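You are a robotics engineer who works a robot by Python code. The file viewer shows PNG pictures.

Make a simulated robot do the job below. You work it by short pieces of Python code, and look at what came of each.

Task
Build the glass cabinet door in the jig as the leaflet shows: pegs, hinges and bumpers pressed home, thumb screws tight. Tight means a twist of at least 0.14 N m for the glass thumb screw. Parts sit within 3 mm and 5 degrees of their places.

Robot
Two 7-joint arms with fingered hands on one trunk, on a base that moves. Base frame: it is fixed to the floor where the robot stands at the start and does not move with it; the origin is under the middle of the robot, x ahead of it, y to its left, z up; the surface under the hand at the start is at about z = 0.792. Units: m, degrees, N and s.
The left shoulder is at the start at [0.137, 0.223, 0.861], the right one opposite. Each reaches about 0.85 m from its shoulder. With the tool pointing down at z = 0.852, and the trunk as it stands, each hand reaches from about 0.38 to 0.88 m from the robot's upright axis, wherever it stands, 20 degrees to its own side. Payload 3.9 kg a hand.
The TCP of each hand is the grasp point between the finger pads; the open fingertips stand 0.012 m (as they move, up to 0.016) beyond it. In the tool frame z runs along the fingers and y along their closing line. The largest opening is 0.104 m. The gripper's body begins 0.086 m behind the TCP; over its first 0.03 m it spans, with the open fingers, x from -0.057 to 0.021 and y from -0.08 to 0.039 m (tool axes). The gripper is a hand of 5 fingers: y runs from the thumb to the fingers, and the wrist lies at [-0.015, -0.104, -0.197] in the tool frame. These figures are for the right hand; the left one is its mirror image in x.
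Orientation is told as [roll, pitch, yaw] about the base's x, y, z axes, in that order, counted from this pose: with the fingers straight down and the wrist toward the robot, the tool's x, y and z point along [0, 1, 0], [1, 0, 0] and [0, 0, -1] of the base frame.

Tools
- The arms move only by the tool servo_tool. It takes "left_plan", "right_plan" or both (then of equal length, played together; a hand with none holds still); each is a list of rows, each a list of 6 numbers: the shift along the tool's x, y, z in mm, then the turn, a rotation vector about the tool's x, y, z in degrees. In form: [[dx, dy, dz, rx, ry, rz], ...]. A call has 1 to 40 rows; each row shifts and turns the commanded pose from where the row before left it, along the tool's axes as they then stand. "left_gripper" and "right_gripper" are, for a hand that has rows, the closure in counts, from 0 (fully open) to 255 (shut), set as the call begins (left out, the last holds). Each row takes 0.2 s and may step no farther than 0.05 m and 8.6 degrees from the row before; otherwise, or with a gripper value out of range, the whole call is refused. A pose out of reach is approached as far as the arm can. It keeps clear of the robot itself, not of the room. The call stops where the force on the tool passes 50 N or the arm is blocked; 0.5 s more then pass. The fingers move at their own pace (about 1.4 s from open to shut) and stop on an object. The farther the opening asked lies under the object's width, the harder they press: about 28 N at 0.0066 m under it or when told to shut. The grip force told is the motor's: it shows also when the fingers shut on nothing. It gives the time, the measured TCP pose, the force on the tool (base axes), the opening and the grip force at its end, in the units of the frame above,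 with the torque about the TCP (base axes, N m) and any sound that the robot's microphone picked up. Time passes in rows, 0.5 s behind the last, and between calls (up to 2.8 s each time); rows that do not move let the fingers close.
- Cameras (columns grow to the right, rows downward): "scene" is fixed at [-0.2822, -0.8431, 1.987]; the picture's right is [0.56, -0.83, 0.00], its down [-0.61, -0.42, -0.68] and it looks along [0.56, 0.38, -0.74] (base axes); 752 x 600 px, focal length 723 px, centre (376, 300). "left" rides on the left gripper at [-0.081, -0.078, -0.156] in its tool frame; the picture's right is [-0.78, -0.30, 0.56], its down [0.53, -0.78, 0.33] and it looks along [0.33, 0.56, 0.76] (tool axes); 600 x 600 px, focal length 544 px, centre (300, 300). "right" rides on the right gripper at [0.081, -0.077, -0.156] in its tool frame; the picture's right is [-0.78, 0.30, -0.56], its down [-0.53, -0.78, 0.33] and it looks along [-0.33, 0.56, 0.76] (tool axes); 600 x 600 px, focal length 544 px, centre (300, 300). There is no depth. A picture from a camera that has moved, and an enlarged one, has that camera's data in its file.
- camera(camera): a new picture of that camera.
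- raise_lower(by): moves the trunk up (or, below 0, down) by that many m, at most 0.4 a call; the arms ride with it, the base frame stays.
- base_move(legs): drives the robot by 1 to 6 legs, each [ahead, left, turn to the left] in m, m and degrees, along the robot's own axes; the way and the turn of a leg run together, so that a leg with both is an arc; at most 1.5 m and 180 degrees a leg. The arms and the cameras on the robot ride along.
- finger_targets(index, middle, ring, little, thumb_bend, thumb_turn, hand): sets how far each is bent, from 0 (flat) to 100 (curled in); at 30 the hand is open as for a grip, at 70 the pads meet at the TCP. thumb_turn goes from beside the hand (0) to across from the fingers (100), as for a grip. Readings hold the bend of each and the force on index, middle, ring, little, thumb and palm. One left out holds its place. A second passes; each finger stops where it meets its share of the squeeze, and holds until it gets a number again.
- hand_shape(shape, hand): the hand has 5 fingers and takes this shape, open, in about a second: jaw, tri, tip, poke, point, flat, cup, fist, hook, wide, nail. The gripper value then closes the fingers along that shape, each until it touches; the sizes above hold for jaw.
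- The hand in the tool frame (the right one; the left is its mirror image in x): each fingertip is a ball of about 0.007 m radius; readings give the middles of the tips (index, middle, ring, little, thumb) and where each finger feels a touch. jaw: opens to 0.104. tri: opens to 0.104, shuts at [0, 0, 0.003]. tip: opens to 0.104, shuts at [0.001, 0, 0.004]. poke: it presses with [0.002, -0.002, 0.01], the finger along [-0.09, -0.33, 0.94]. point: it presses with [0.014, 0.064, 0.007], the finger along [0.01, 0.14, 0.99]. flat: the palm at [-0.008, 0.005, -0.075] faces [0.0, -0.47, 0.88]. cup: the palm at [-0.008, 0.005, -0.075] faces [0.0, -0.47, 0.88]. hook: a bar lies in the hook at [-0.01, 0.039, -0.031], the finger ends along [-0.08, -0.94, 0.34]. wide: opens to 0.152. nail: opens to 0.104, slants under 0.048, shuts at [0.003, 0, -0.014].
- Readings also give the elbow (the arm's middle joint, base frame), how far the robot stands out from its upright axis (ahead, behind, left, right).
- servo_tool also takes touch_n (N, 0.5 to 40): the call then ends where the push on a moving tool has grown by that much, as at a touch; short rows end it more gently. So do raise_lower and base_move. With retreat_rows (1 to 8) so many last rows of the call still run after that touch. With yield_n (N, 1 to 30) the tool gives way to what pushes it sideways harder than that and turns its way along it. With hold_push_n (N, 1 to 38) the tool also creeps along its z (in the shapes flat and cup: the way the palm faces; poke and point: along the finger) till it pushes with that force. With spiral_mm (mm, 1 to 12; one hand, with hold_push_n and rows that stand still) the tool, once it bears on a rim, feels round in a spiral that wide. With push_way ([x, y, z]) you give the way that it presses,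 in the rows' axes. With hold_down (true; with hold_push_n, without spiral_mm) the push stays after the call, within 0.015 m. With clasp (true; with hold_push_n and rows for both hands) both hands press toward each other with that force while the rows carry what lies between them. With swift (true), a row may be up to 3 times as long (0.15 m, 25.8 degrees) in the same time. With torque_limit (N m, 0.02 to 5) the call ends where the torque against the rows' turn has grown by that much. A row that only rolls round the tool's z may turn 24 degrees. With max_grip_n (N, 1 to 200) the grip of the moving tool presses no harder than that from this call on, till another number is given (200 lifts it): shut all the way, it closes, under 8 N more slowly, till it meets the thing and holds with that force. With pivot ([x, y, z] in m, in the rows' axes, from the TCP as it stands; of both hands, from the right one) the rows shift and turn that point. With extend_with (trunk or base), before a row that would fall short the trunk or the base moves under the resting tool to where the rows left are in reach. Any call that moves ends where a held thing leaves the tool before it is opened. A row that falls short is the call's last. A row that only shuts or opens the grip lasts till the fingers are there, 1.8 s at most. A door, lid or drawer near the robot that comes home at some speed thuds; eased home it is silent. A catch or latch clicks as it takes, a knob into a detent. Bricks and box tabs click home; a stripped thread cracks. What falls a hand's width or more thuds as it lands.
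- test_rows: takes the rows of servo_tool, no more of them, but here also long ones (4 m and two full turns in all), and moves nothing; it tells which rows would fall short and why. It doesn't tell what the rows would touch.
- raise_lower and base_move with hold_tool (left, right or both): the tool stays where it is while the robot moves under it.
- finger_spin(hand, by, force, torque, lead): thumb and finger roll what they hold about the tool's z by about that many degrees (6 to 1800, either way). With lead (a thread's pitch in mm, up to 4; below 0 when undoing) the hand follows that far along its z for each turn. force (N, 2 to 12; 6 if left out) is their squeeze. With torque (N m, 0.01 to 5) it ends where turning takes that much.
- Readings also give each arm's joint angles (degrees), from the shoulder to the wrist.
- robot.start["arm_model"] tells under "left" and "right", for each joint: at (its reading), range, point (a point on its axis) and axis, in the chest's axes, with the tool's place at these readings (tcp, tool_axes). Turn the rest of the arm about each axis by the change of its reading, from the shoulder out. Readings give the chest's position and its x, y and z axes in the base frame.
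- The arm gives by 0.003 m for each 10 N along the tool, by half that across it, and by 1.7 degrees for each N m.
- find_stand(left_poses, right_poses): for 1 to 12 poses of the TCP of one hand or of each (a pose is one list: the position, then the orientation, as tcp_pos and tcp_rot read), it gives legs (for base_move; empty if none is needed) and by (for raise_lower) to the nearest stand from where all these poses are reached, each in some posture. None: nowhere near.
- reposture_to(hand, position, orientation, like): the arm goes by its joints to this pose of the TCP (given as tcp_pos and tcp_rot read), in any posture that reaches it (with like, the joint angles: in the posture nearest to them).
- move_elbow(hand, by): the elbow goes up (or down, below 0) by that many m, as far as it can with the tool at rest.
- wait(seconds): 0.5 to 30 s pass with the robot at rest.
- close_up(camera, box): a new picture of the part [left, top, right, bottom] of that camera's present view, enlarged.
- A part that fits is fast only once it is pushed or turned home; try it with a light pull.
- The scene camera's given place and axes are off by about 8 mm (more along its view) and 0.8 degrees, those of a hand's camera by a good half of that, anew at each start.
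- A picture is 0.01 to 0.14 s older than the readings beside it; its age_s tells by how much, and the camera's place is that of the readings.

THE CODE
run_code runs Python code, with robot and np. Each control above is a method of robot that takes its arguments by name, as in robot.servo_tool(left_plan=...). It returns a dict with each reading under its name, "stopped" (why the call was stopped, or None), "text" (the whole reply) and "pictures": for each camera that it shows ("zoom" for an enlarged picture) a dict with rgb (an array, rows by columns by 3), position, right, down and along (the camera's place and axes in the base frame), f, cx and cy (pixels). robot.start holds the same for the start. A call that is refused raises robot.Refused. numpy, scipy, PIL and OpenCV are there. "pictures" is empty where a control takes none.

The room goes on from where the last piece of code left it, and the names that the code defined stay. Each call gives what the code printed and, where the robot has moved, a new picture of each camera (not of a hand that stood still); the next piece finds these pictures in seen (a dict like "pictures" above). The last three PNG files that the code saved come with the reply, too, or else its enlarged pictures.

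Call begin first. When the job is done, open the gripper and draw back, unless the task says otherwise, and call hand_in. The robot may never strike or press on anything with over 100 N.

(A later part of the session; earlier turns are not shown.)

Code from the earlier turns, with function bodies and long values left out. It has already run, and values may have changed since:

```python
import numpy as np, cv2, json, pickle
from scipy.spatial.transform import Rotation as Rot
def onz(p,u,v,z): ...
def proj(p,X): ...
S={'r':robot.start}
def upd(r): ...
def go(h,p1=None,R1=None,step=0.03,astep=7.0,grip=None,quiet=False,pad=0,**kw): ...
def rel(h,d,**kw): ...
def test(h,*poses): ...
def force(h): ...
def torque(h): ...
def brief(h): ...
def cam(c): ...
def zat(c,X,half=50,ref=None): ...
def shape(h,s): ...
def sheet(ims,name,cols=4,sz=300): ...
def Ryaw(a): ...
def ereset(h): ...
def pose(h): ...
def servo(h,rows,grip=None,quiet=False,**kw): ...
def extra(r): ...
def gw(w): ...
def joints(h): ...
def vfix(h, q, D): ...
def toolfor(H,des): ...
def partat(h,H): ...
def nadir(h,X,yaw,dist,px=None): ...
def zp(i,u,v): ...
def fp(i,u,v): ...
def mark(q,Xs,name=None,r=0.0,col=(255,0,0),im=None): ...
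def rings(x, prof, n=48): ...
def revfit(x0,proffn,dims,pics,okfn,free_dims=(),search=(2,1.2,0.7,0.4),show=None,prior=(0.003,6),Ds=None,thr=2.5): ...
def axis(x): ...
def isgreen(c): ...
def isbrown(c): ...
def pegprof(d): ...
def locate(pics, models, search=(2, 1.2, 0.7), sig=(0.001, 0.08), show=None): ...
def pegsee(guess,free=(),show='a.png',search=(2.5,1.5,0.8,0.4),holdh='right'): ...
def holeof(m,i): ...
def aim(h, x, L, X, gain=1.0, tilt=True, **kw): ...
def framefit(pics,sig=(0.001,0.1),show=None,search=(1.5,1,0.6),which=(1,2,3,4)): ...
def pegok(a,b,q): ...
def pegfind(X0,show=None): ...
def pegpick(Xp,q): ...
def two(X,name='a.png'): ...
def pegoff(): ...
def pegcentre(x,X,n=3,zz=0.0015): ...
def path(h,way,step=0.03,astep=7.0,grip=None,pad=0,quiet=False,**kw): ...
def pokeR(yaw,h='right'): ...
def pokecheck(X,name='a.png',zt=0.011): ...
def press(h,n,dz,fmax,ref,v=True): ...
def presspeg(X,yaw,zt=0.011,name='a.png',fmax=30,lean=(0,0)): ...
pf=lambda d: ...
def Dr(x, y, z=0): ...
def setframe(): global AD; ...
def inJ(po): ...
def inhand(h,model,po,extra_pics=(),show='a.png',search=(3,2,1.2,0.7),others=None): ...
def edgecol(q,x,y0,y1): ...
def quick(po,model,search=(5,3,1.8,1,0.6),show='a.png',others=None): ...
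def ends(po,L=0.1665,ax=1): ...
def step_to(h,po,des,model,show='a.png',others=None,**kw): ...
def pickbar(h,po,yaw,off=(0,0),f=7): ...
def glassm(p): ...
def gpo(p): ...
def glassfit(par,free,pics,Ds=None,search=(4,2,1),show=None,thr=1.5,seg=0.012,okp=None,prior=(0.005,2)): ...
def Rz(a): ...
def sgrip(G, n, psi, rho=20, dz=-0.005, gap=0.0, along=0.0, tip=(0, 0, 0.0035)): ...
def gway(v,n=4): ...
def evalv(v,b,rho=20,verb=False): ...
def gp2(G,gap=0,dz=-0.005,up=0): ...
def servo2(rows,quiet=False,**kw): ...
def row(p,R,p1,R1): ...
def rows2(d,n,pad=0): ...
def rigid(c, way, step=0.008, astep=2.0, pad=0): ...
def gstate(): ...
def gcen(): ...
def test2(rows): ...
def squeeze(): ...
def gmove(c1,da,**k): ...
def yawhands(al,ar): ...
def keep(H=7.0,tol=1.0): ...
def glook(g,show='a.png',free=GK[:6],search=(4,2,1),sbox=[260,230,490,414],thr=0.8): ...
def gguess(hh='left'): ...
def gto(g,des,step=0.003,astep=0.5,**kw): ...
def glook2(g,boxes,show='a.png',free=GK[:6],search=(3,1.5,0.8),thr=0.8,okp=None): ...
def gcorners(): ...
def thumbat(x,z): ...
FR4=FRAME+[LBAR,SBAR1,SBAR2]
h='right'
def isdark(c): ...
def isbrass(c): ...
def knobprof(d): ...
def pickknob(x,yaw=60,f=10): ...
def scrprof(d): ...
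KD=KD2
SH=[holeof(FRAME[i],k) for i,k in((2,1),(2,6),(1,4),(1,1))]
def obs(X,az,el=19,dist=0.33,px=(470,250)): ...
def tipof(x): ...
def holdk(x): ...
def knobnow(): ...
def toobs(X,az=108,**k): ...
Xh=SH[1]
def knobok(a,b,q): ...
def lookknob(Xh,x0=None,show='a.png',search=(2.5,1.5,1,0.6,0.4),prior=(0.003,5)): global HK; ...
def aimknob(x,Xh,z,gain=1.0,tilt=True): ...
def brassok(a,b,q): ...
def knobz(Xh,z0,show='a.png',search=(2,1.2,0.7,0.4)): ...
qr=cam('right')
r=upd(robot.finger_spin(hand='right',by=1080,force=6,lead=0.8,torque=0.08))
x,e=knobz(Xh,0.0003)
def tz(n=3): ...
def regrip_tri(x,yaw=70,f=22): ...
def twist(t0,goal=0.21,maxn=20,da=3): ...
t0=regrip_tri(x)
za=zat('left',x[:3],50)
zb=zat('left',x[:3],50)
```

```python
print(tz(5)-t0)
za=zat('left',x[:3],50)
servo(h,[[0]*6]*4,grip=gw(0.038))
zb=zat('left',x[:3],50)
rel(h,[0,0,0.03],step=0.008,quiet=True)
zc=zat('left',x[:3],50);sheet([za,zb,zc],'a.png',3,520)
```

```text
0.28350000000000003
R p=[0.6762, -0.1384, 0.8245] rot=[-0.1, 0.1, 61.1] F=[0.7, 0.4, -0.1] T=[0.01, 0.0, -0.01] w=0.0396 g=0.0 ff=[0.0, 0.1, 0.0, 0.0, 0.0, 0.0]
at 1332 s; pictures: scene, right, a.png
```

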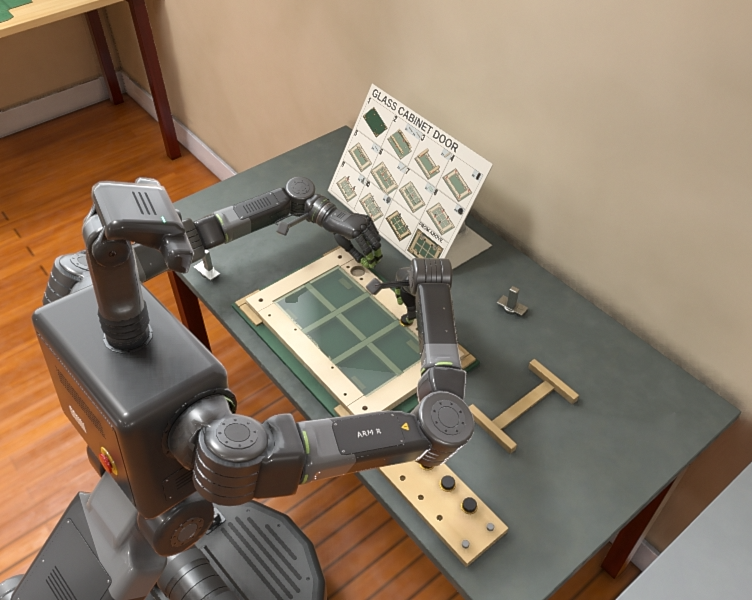

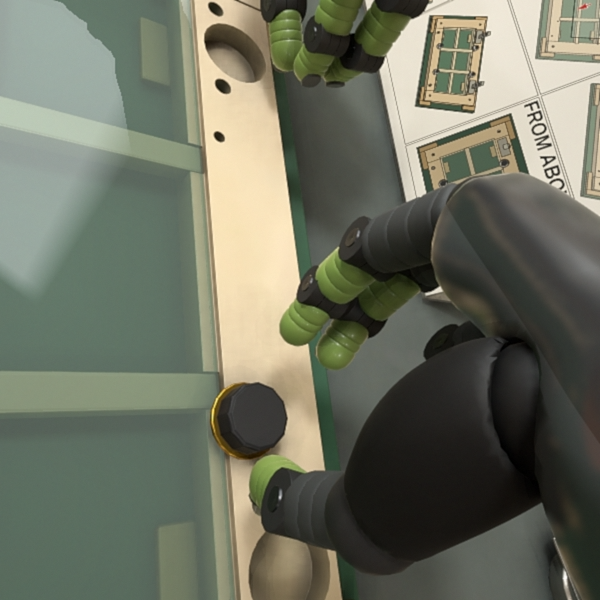

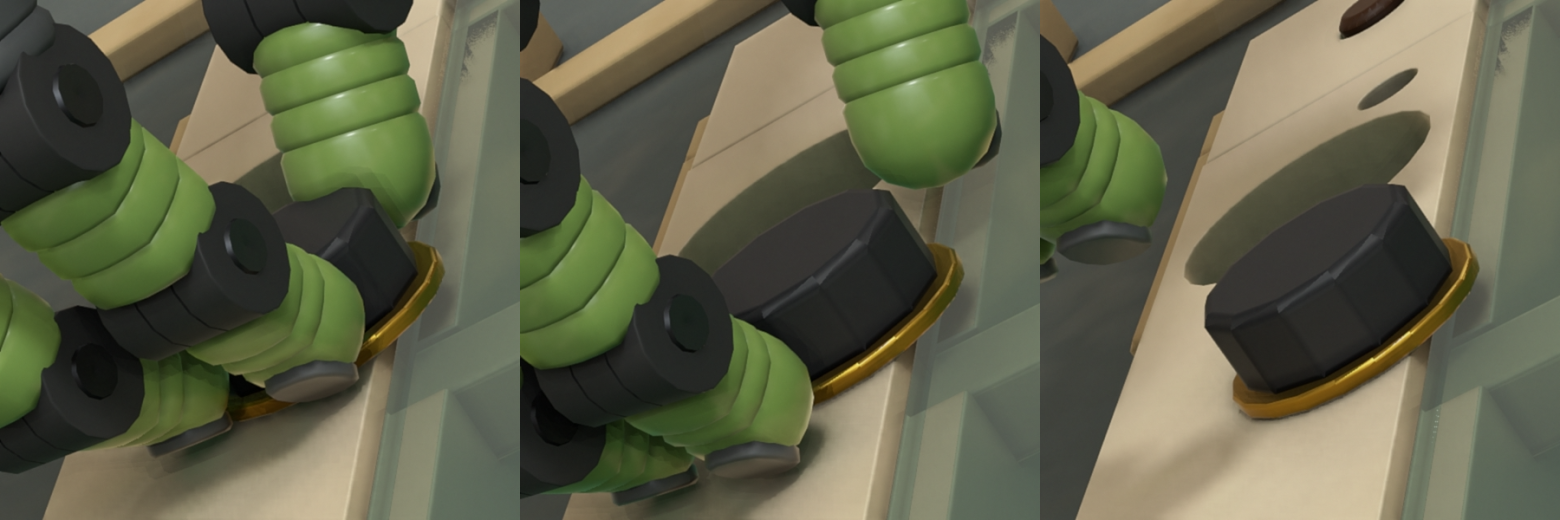

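```python
import inspect
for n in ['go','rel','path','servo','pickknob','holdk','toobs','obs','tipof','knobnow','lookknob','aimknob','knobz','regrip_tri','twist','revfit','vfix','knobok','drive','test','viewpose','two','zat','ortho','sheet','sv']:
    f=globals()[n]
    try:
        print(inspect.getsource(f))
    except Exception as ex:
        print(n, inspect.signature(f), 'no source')
print(pose('left'),pose('right'))
```

```text
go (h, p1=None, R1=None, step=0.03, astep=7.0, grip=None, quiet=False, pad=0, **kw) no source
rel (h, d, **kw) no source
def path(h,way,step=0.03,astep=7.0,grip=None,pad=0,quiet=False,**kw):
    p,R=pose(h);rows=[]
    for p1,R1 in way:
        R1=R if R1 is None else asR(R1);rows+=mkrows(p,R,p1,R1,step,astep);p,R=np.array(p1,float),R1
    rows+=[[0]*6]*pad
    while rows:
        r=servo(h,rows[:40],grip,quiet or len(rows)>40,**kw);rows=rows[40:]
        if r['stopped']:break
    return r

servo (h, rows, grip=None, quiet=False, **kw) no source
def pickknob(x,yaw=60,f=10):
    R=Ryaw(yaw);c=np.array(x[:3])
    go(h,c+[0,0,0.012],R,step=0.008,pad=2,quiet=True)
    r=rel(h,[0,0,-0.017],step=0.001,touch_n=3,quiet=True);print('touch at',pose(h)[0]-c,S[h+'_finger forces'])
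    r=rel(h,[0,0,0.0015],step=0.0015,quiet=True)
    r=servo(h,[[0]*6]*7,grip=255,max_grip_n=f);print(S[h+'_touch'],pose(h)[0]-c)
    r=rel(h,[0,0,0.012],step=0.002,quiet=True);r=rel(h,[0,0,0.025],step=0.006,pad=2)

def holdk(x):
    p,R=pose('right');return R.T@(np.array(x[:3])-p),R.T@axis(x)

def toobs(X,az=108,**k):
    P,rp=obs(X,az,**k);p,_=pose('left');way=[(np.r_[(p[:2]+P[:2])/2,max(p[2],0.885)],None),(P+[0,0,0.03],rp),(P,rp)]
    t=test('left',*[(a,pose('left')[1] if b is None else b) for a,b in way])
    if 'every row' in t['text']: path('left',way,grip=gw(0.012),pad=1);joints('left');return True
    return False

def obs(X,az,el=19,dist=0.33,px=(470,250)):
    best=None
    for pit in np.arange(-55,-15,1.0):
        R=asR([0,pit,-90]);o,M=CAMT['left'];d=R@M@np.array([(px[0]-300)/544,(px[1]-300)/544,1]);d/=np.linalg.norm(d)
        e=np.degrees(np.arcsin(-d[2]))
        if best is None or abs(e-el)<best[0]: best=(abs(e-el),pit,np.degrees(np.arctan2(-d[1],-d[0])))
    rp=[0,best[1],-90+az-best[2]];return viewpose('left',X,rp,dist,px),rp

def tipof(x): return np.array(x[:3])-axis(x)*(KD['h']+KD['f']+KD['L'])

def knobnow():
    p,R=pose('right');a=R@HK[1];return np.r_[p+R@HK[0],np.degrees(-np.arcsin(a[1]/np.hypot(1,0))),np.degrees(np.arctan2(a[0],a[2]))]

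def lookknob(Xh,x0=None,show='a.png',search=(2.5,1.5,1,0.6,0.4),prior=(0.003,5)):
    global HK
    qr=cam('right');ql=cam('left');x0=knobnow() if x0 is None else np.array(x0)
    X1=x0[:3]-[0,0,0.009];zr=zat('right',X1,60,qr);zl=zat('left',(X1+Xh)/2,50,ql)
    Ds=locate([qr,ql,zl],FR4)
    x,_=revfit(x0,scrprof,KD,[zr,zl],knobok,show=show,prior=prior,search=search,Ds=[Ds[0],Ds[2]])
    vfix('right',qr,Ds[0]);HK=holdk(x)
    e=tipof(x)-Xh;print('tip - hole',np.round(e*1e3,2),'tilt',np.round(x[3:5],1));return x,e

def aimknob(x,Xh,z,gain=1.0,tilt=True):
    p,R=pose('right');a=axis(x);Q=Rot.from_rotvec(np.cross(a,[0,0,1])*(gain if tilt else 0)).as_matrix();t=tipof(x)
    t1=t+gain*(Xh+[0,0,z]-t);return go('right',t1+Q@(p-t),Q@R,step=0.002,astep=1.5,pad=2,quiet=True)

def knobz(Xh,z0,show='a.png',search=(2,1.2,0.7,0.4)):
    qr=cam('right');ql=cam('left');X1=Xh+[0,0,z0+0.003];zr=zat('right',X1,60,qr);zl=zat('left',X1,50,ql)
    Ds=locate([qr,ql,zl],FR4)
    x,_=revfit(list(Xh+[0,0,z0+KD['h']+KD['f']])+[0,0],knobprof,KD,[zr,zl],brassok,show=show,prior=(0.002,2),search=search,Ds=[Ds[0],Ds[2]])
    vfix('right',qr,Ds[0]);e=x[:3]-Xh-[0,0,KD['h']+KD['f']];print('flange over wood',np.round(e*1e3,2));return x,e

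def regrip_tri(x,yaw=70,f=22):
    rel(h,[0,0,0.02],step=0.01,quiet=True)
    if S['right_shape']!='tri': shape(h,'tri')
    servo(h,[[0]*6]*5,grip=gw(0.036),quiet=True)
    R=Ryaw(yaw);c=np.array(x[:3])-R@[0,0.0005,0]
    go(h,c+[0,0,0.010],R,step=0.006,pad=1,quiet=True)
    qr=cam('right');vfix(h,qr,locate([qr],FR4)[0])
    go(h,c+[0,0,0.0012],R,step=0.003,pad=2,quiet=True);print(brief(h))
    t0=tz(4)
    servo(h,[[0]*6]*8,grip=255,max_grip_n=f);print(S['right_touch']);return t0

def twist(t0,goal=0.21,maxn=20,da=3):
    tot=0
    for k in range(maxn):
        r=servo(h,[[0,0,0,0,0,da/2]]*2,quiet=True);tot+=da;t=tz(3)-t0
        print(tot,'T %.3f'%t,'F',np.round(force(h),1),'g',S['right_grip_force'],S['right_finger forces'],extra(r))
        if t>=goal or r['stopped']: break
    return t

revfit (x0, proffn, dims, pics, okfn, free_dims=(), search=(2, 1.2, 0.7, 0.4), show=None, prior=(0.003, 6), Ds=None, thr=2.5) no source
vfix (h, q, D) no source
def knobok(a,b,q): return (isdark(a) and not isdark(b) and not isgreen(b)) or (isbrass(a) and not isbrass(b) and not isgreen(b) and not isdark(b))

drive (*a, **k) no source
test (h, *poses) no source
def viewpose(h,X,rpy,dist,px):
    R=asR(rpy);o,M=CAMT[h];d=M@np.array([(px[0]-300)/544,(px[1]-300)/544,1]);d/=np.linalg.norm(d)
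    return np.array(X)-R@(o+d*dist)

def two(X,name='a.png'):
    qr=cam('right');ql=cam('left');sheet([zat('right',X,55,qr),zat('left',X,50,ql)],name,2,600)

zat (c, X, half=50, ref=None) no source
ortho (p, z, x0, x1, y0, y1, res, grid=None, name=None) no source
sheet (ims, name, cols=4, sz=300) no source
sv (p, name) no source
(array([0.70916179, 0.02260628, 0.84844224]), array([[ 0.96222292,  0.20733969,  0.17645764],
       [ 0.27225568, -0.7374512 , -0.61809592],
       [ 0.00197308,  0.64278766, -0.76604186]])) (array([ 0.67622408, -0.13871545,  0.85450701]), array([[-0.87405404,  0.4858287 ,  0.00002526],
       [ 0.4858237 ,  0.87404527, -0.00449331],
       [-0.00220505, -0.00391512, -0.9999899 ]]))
at 1332 s; pictures: none, as the robot has not moved
```

```python
h='right'
pl,Rl=pose('left')
r=go('left',pl+[-0.03,0.06,0.06],Rl,step=0.02,quiet=True)
r=rel(h,[0,0,0.03],step=0.015,quiet=True)
X2=np.array([0.4845,-0.4165,0.8085])
print(test(h,(X2+[0,0,0.07],Ryaw(60)),(X2+[0,0,0.0],Ryaw(60)))['text'][:600])
r=path(h,[(X2+[0,0,0.075],Ryaw(60)),(X2+[0,0,0.045],Ryaw(60))],grip=gw(0.040),pad=2)
joints(h)
q=cam('right');z=zat('right',X2,70,q)
x,_=revfit(list(X2)+[0,0],knobprof,KD,[z],knobok,show='a.png',prior=(0.003,2),search=(3,2,1.2,0.7,0.4))
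print(np.round(x,4))
```

```text
test 9 every row is in reach
right fingertips at the last pose, as now bent (base frame): [[0.363, -0.51, 0.804], [0.375, -0.523, 0.804], [0.363, -0.558, 0.863], [0.37, -0.567, 0.87], [0.332, -0.554, 0.806]]
every row is in reach
right fingertips at the last pose, as now bent (base frame): [[0.363, -0.51, 0.804], [0.375, -0.523, 0.804], [0.363, -0.558, 0.863], [0.37, -0.567, 0.87], [0.332, -0.554, 0.806]]
R p=[0.4841, -0.4164, 0.8542] rot=[0.2, 0.0, 60.1] F=[-0.5, -1.0, 0.0] T=[-0.02, -0.01, -0.03] w=0.0389 g=0.0 ff=[0.1, 0.1, 0.0, 0.1, 0.1, 0.0]  
right [56.3, 86.5, -59.6, 122.0, 100.4, -49.9, -28.8] elbow [ 0.197 -0.687  1.088]
revfit n [111] rms 0.72 [ 0.4853 -0.4158  0.8067] tilt [-0.2 -1.5] {}
[ 0.4853 -0.4158  0.8067 -0.1713 -1.5185]
at 1339 s; pictures: scene, right, left, a.png
```

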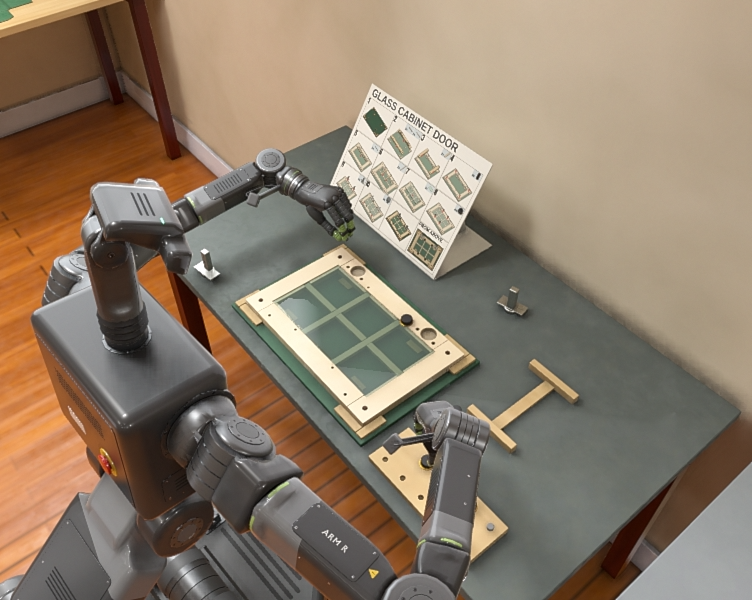

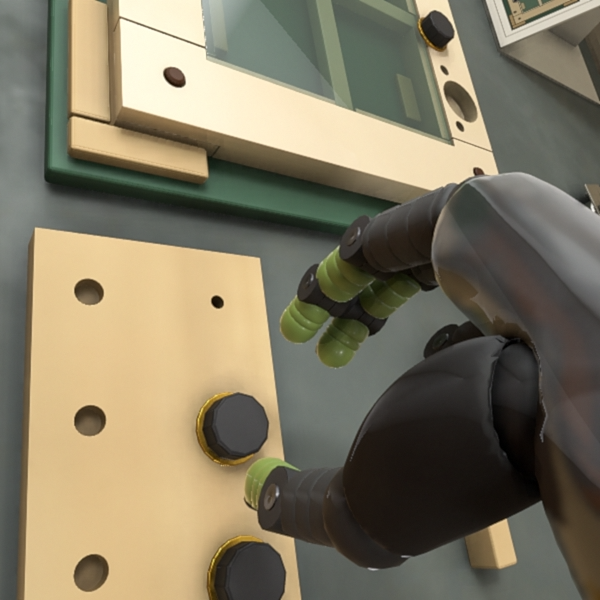

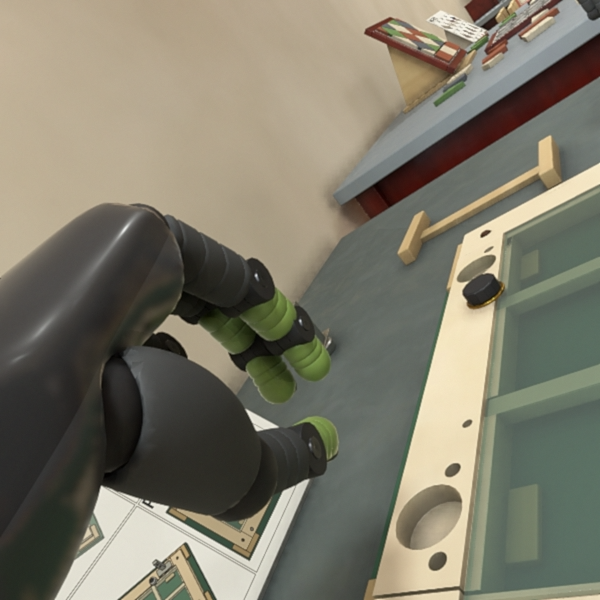

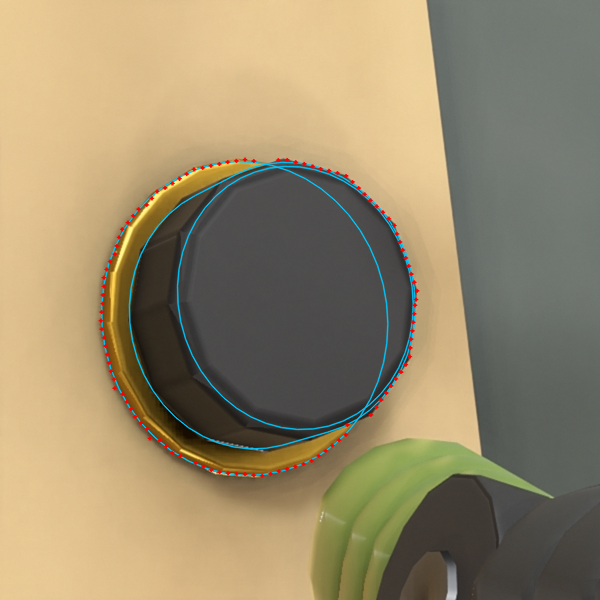

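```python
def onray(q,x,z):
    pp=proj(q,x[:3]);pp=np.array(pp).ravel();return onz(q,pp[0],pp[1],z)
xx=onray(z,x,0.8085);print(np.round(xx,4))
xk=np.r_[xx,0,0]
pickknob(xk,yaw=60,f=10)
HK=(np.array([0,0,-0.001]),np.array([0,0,-1.]))
q=cam('right');x0=knobnow();z=zat('right',x0[:3]-[0,0,0.009],60,q)
x,_=revfit(x0,scrprof,KD,[z],knobok,show='a.png',prior=(0.002,4),search=(3,2,1.2,0.7,0.4))
print(holdk(x))
```

```text
[ 0.4843 -0.4161  0.8085]
R p=[0.4841, -0.4174, 0.8076] rot=[-0.2, 0.2, 59.7] F=[0.6, 0.1, 1.5] T=[0.0, -0.01, 0.0] w=0.0414 g=0.1 ff=[0.1, 0.4, 0.0, 0.1, 0.0, 0.0] STOP:stopped in row 15 (right hand): the force on the tool changed by as much as was asked; the commanded pose now lies on the row's line, as far along as the tool got stopped in row 15 (right hand): the force on the tool changed by as much as was asked; the commanded pose now lies on the row's line, as far along as the tool got
touch at [-0.00019048 -0.00135207 -0.0009    ] [0.1, 0.4, 0.0, 0.1, 0.0, 0.0]
R p=[0.4846, -0.417, 0.8092] rot=[-0.2, 0.2, 59.7] F=[2.1, 1.8, -0.5] T=[0.09, -0.01, 0.02] w=0.0179 g=10.4 ff=[3.9, 5.7, 0.0, 0.0, 7.8, 0.1]  
[[0.0055, 0.0103, 0.0042], [-0.0061, 0.0106, 0.0081], None, None, [0.0008, -0.0147, 0.0024]] [ 0.0002469  -0.00090691  0.00073645]
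R p=[0.4845, -0.4168, 0.8462] rot=[-0.2, 0.2, 59.6] F=[-0.0, -0.6, -0.5] T=[-0.02, -0.01, 0.01] w=0.0183 g=9.9 ff=[4.2, 6.1, 0.1, 0.1, 8.6, 0.0]  
revfit n [66] rms 0.60 [ 0.4846 -0.4183  0.8438] tilt [-0.3  0.8] {}
(array([-0.00080855, -0.00125286,  0.00245133]), array([-0.01437571,  0.00810772, -0.99986379]))
at 1351 s; pictures: scene, right, a.png
```

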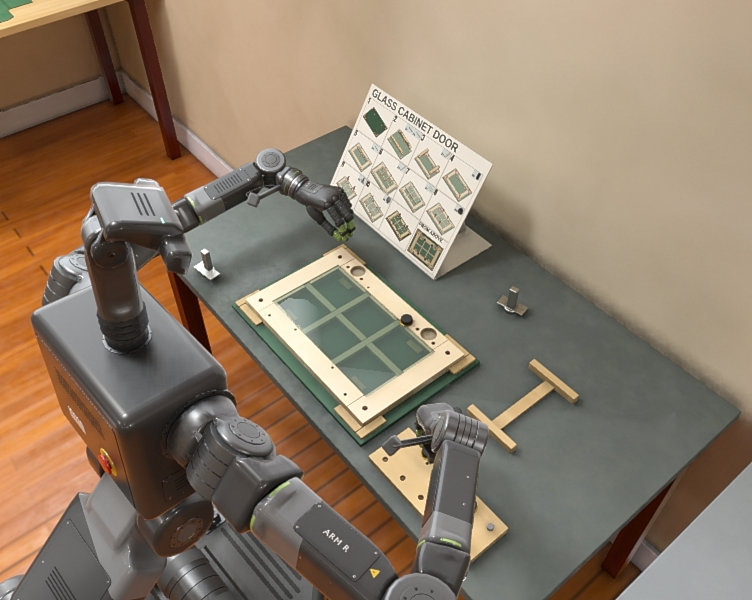

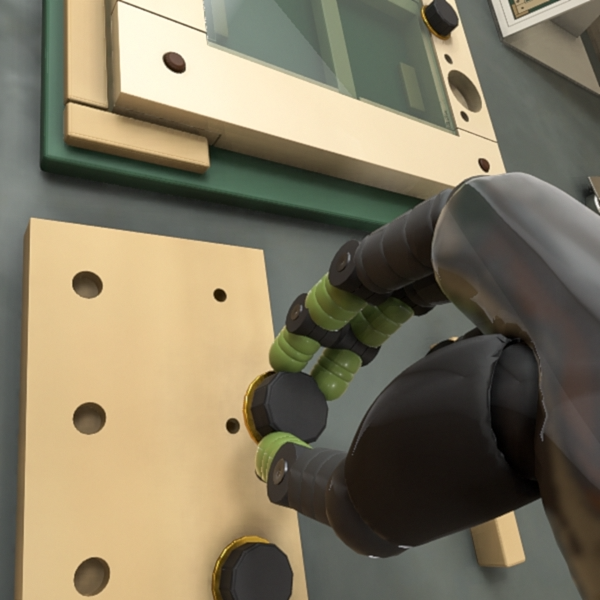

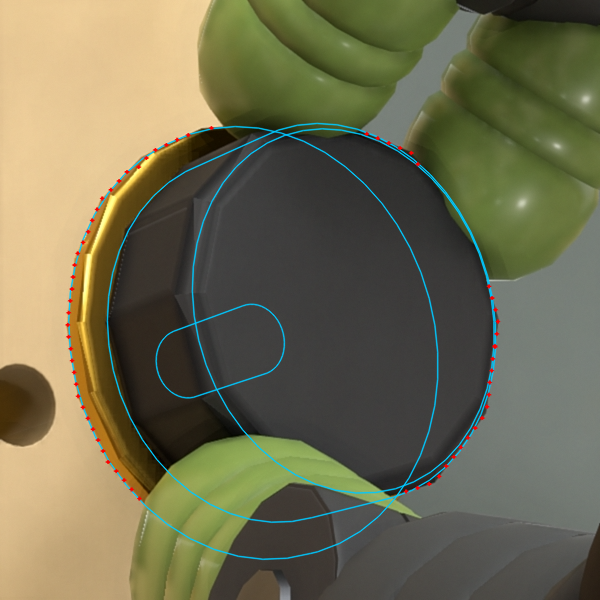

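```python
HK=(np.array([0.0003,-0.002,0.0007]),holdk(x)[1])
Xh=np.array([SH[0][0],SH[0][1],0.8121]);print(SH)
for az in (105,110,115,120,130):
    P,rp=obs(Xh,az);t=test('left',(P+[0,0,0.03],rp),(P,rp));print(az,np.round(P,3),np.round(rp),t['text'][:120].replace('\n',' '))
for yaw in (25,35,70):
    t=test(h,(np.array([0.55,-0.3,0.88]),Ryaw(50)),(Xh+[0,0,0.05],Ryaw(yaw)),(Xh+[0,0,0.01],Ryaw(yaw)));print(yaw,t['text'][:200].replace('\n',' '))
```

```text
[array([ 0.67827135, -0.00681665,  0.8121    ]), array([ 0.67709644, -0.13825089,  0.8121    ]), array([ 0.47895502, -0.0047769 ,  0.8121    ]), array([ 0.47787655, -0.13621197,  0.8121    ])]
test 3 left hand would fall short: row 2, 3 (row 2: the arm is stretched; short by 0.011 m and 0.0 degrees; the last pose is in reach with the trunk moved by -0.15 m; with extend_with the robot looks for a place from which the rows are in reach)
left fingertips at the last pose, as now bent (base frame): [[0.721, -0.065, 0.854], [0.739, -0.066, 0.854], [0.758, -0.013, 0.886], [0.769, -0.009, 0.891], [0.731, -0.044, 0.837]]
105 [0.717 0.151 0.849] [  0. -40. -77.] left hand would fall short: row 2, 3 (row 2: the arm is stretched; short by 0.011 m and 0.0 degrees; the last pose is in
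test 3 every row is in reach
left fingertips at the last pose, as now bent (base frame): [[0.709, -0.059, 0.854], [0.727, -0.058, 0.854], [0.741, -0.005, 0.886], [0.752, 0.001, 0.891], [0.717, -0.037, 0.837]]
110 [0.703 0.154 0.849] [  0. -40. -72.] every row is in reach left fingertips at the last pose, as now bent (base frame): [[0.709, -0.059, 0.854], [0.727, -0.05
test 3 every row is in reach
left fingertips at the last pose, as now bent (base frame): [[0.697, -0.054, 0.854], [0.715, -0.052, 0.854], [0.725, 0.003, 0.886], [0.735, 0.009, 0.891], [0.704, -0.032, 0.837]]
115 [0.689 0.155 0.849] [  0. -40. -67.] every row is in reach left fingertips at the last pose, as now bent (base frame): [[0.697, -0.054, 0.854], [0.715, -0.05
test 3 every row is in reach
left fingertips at the last pose, as now bent (base frame): [[0.685, -0.051, 0.854], [0.702, -0.047, 0.854], [0.707, 0.008, 0.886], [0.717, 0.016, 0.891], [0.689, -0.028, 0.837]]
120 [0.675 0.156 0.849] [  0. -40. -62.] every row is in reach left fingertips at the last pose, as now bent (base frame): [[0.685, -0.051, 0.854], [0.702, -0.04
test 4 every row is in reach
left fingertips at the last pose, as now bent (base frame): [[0.659, -0.047, 0.854], [0.676, -0.04, 0.854], [0.671, 0.015, 0.886], [0.679, 0.024, 0.891], [0.66, -0.024, 0.837]]
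130 [0.646 0.152 0.849] [  0. -40. -52.] every row is in reach left fingertips at the last pose, as now bent (base frame): [[0.659, -0.047, 0.854], [0.676, -0.04
test 11 every row is in reach
right fingertips at the last pose, as now bent (base frame): [[0.661, -0.181, 0.82], [0.664, -0.199, 0.82], [0.648, -0.218, 0.89], [0.649, -0.23, 0.894], [0.629, -0.196, 0.822]]
25 every row is in reach right fingertips at the last pose, as now bent (base frame): [[0.661, -0.181, 0.82], [0.664, -0.199, 0.82], [0.648, -0.218, 0.89], [0.649, -0.23, 0.894], [0.629, -0.196, 0.822]]
test 11 every row is in reach
right fingertips at the last pose, as now bent (base frame): [[0.659, -0.179, 0.82], [0.665, -0.196, 0.82], [0.653, -0.218, 0.89], [0.656, -0.229, 0.894], [0.63, -0.199, 0.822]]
35 every row is in reach right fingertips at the last pose, as now bent (base frame): [[0.659, -0.179, 0.82], [0.665, -0.196, 0.82], [0.653, -0.218, 0.89], [0.656, -0.229, 0.894], [0.63, -0.199, 0.822]]
test 11 every row is in reach
right fingertips at the last pose, as now bent (base frame): [[0.649, -0.176, 0.82], [0.664, -0.186, 0.82], [0.666, -0.21, 0.89], [0.675, -0.218, 0.894], [0.637, -0.209, 0.822]]
70 every row is in reach right fingertips at the last pose, as now bent (base frame): [[0.649, -0.176, 0.82], [0.664, -0.186, 0.82], [0.666, -0.21, 0.89], [0.675, -0.218, 0.894], [0.637, -0.209, 0.822]]
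at 1351 s; pictures: scene
```

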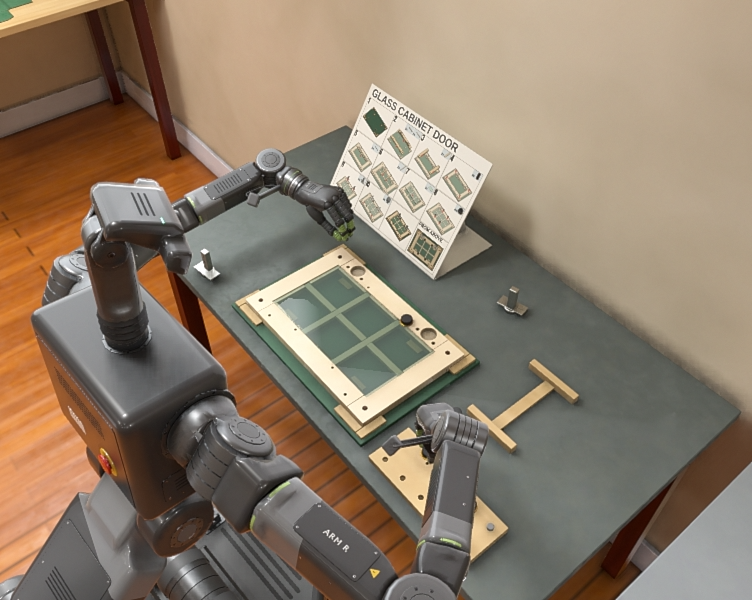

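```python
print(toobs(Xh,az=115))
def carryknob(Xh,yaw=25,z=0.008,zc=0.885):
    R=Ryaw(yaw);a=R@HK[1];Q=Rot.from_rotvec(np.cross(a,[0,0,1])).as_matrix();R=Q@R
    P=Xh+[0,0,z+KD['h']+KD['f']+KD['L']]-R@HK[0]
    p,_=pose(h)
    return path(h,[(np.r_[p[:2],zc],None),(np.r_[P[:2],zc],R),(P+[0,0,0.01],R),(P,R)],pad=2,step=0.025)
r=carryknob(Xh);joints(h)
x,e=lookknob(Xh,search=(4,2.5,1.5,1,0.6,0.4))
```

```text
test 3 every row is in reach
left fingertips at the last pose, as now bent (base frame): [[0.697, -0.054, 0.854], [0.715, -0.052, 0.854], [0.725, 0.003, 0.886], [0.735, 0.009, 0.891], [0.704, -0.032, 0.837]]
L p=[0.6894, 0.156, 0.8482] rot=[0.0, -39.9, -67.4] F=[-0.5, 0.5, 0.4] T=[-0.02, -0.01, -0.03] w=0.0109 g=0.0 ff=[0.0, 0.1, 0.0, 0.0, 0.0, 0.1]  
left [58.1, 38.6, -35.9, 46.0, 127.8, -76.3, -88.9] elbow [0.327 0.29  0.957]
True
R p=[0.6793, -0.006, 0.8465] rot=[-0.5, -0.7, 25.4] F=[0.1, 1.2, -0.1] T=[-0.03, 0.01, 0.04] w=0.0177 g=10.1 ff=[5.2, 5.3, 0.1, 0.0, 9.1, 0.0]  
right [76.5, 1.7, -71.8, 71.3, 39.8, -71.7, 44.0] elbow [ 0.453 -0.335  1.005]
revfit n [49, 39] rms 0.77 [ 0.6773 -0.0053  0.8439] tilt [-2.  -0.9] {}
tip - hole [-0.65  0.81 10.15] tilt [-2.  -0.9]
at 1359 s; pictures: scene, right, left, a.png
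```

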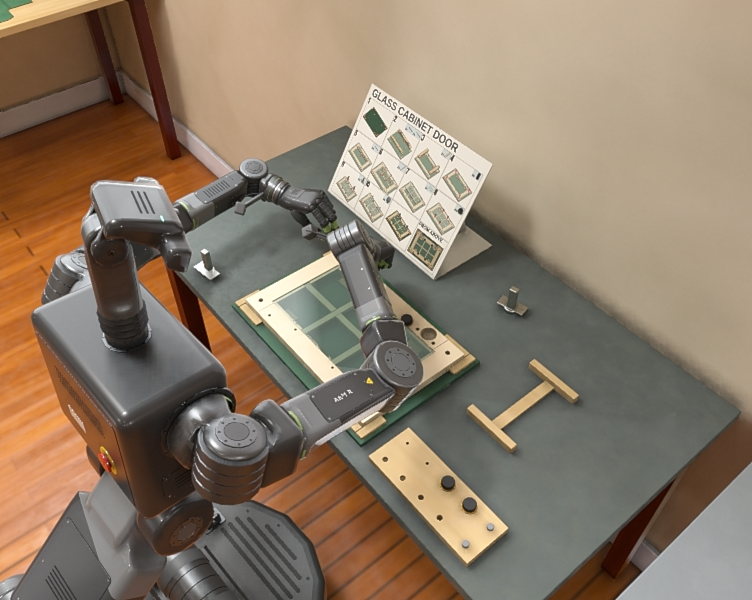

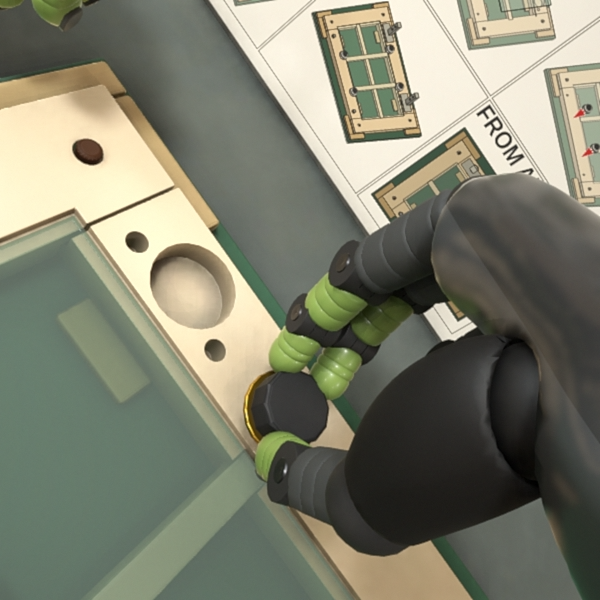

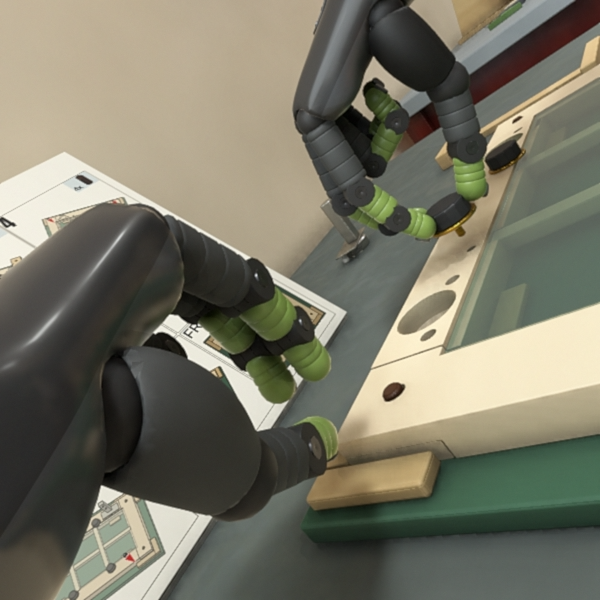

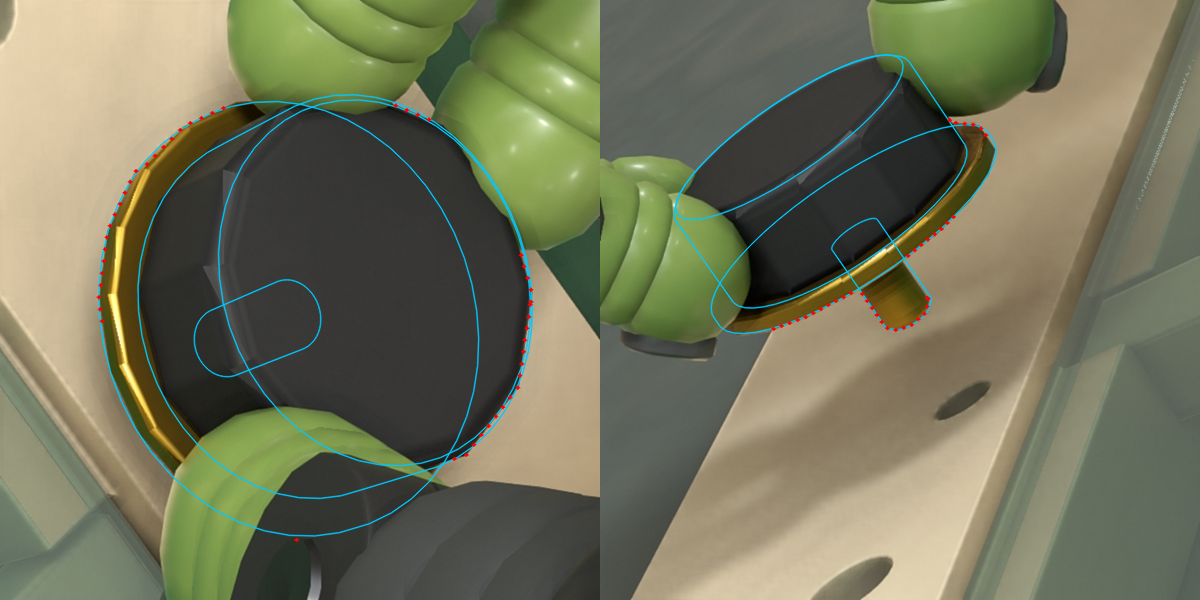

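```python
aimknob(x,Xh,0.002,1.0)
x,e=lookknob(Xh)
if np.hypot(*e[:2])>0.0004 or e[2]>0.003:
    aimknob(x,Xh,0.0015,0.8);x,e=lookknob(Xh)
```

```text
revfit n [50, 52] rms 0.79 [ 0.678  -0.0076  0.8366] tilt [1.1 1.5] {}
tip - hole [-0.88 -0.34  2.85] tilt [1.1 1.5]
revfit n [54, 44] rms 0.77 [ 0.6784 -0.0068  0.8345] tilt [0.2 0.5] {}
tip - hole [-0.07  0.1   0.68] tilt [0.2 0.5]
at 1361 s; pictures: scene, right, a.png
```

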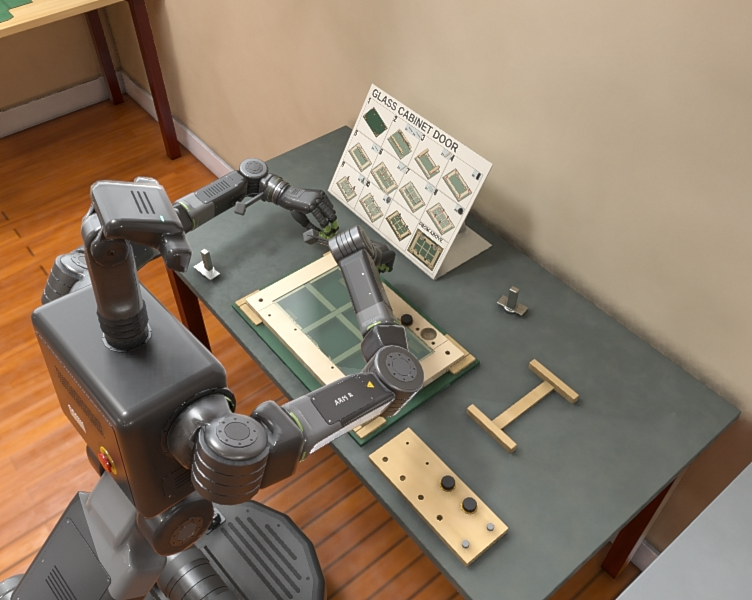

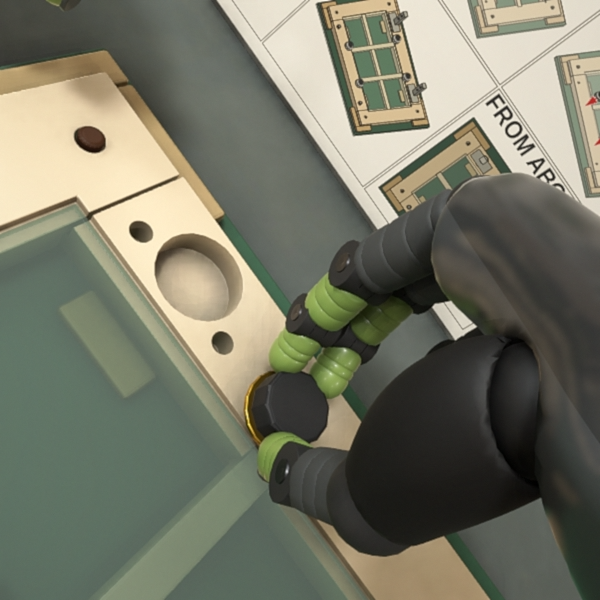

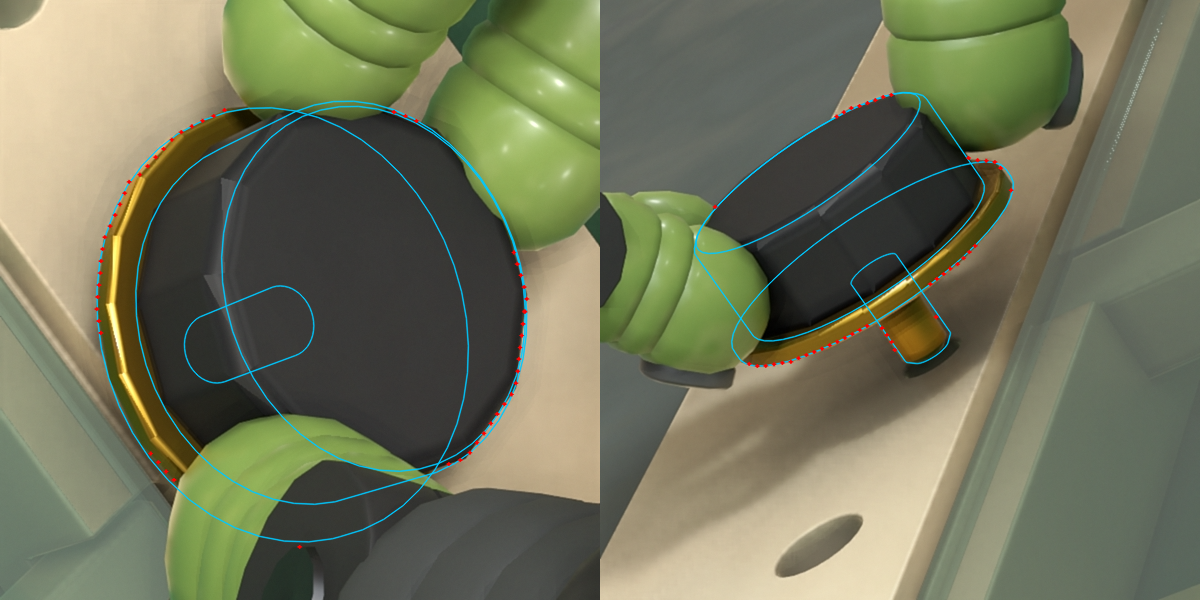

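```python
p0=pose(h)[0]
r=rel(h,[0,0,-0.009],step=0.0007,touch_n=3);print(pose(h)[0]-p0)
x,e=lookknob(Xh)
```

```text
R p=[0.6791, -0.0083, 0.8296] rot=[0.1, -1.4, 25.6] F=[1.2, 2.0, 0.5] T=[0.01, -0.05, 0.01] w=0.0175 g=10.3 ff=[5.7, 6.9, 0.0, 0.0, 8.3, 0.1] STOP:stopped in row 12 (right hand): the force on the tool changed by as much as was asked; the commanded pose now lies on the row's line, as far along as the tool got stopped in row 12 (right hand): the force on the tool changed by as much as was asked; the commanded pose now lies on the row's line, as far along as the tool got
[-0.00135687 -0.00266746 -0.00593603]
revfit n [49, 41] rms 0.85 [ 0.6769 -0.0073  0.8284] tilt [6.1 0.1] {}
tip - hole [-1.43  1.84 -5.24] tilt [6.1 0.1]
at 1364 s; pictures: scene, right, a.png
```

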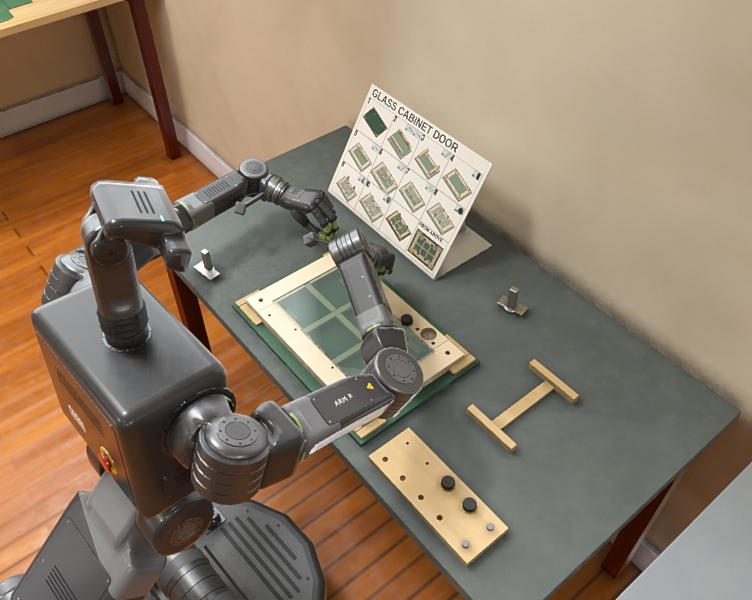

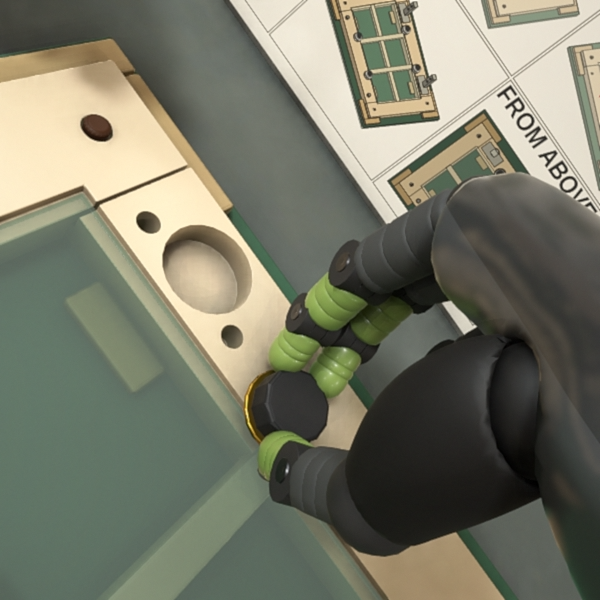

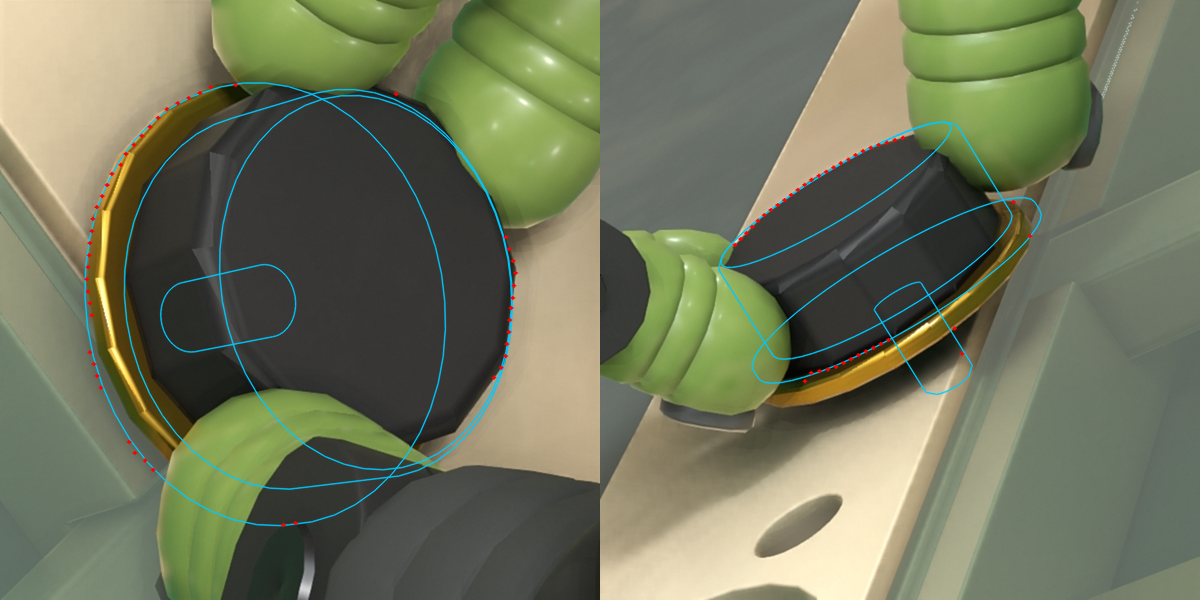

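```python
x,e=knobz(Xh,0.0035);print(brief(h))
```

```text
revfit n [47, 70] rms 0.76 [ 0.6785 -0.0063  0.8273] tilt [-0.8  0.3] {}
flange over wood [0.19 0.47 3.54]
R p=[0.6802, -0.0056, 0.8285] rot=[0.1, -1.3, 25.5] F=[1.2, 2.0, 0.5] T=[0.01, -0.05, 0.01] w=0.0175 g=10.3 ff=[5.7, 6.9, 0.0, 0.0, 8.3, 0.1]
at 1364 s; pictures: a.png
```

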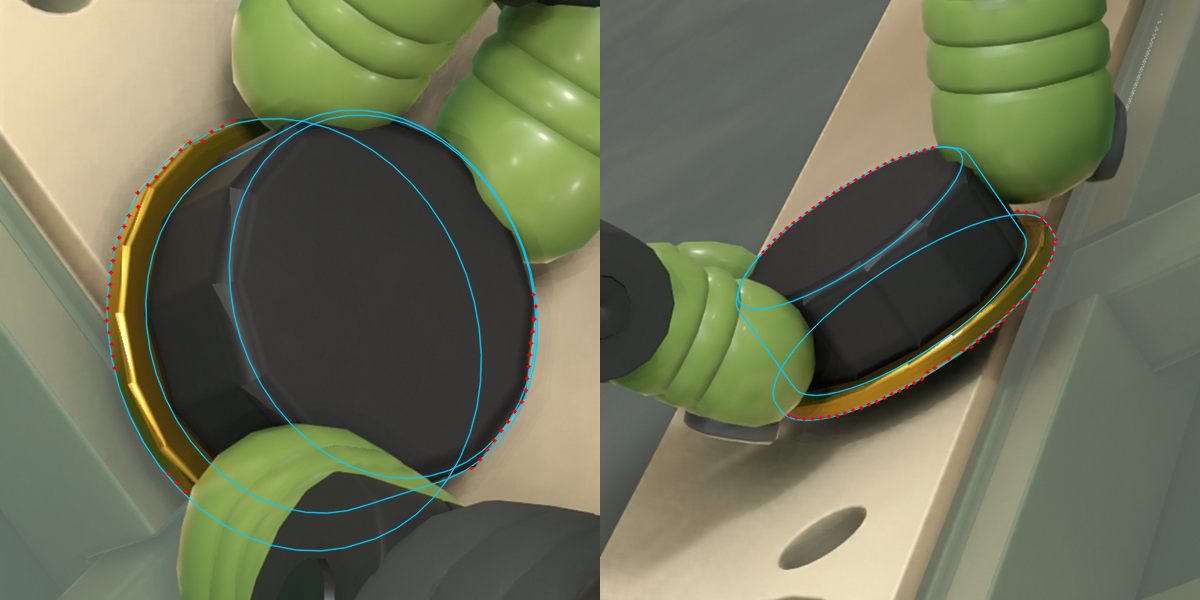

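```python
servo(h,[[0]*6]*5,grip=gw(0.036),quiet=True)
x,e=knobz(Xh,0.0032)
def spinknob(x,Xh,by=1080,yaw=35):
    if S['right_shape']!='tip':
        rel(h,[0,0,0.02],step=0.01,quiet=True);shape(h,'tip')
        servo(h,[[0]*6]*4,grip=gw(0.034),quiet=True)
        R=Ryaw(yaw);c=np.r_[Xh[:2],x[2]]
        go(h,c+[0,0,0.010],R,step=0.006,pad=1,quiet=True)
        qr=cam('right');vfix(h,qr,locate([qr],FR4)[0])
        go(h,c+[0,0,0.0002],R,step=0.003,pad=2,quiet=True)
        qr=cam('right');vfix(h,qr,locate([qr],FR4)[0]);print('off',np.round((pose(h)[0]-c)*1e3,1))
        if np.linalg.norm(pose(h)[0]-c)>0.0012:
            go(h,c+[0,0,0.0002],R,step=0.002,pad=2,quiet=True)
            qr=cam('right');vfix(h,qr,locate([qr],FR4)[0]);print('off',np.round((pose(h)[0]-c)*1e3,1))
    print(brief(h))
spinknob(x,Xh)
two(x[:3],'b.png')
```

```text
revfit n [88, 86] rms 0.82 [ 0.6785 -0.0063  0.8273] tilt [-0.7  0.2] {}
flange over wood [0.22 0.53 3.52]
R p=[0.68, -0.0061, 0.8493] rot=[0.1, -1.3, 25.5] F=[-0.6, -0.5, 0.8] T=[0.03, 0.02, 0.02] w=0.0927 g=0.0 ff=[0.0, 0.0, 0.1, 0.0, 0.1, 0.1] None 
off [-0.  -0.4 -0.2]
R p=[0.6782, -0.0072, 0.8271] rot=[-0.1, 0.4, 35.2] F=[0.5, 0.0, 1.0] T=[-0.0, 0.01, -0.03] w=0.0345 g=0.0 ff=[0.0, 0.0, 0.1, 0.0, 0.0, 0.0]
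at 1373 s; pictures: scene, right, a.png, b.png
```

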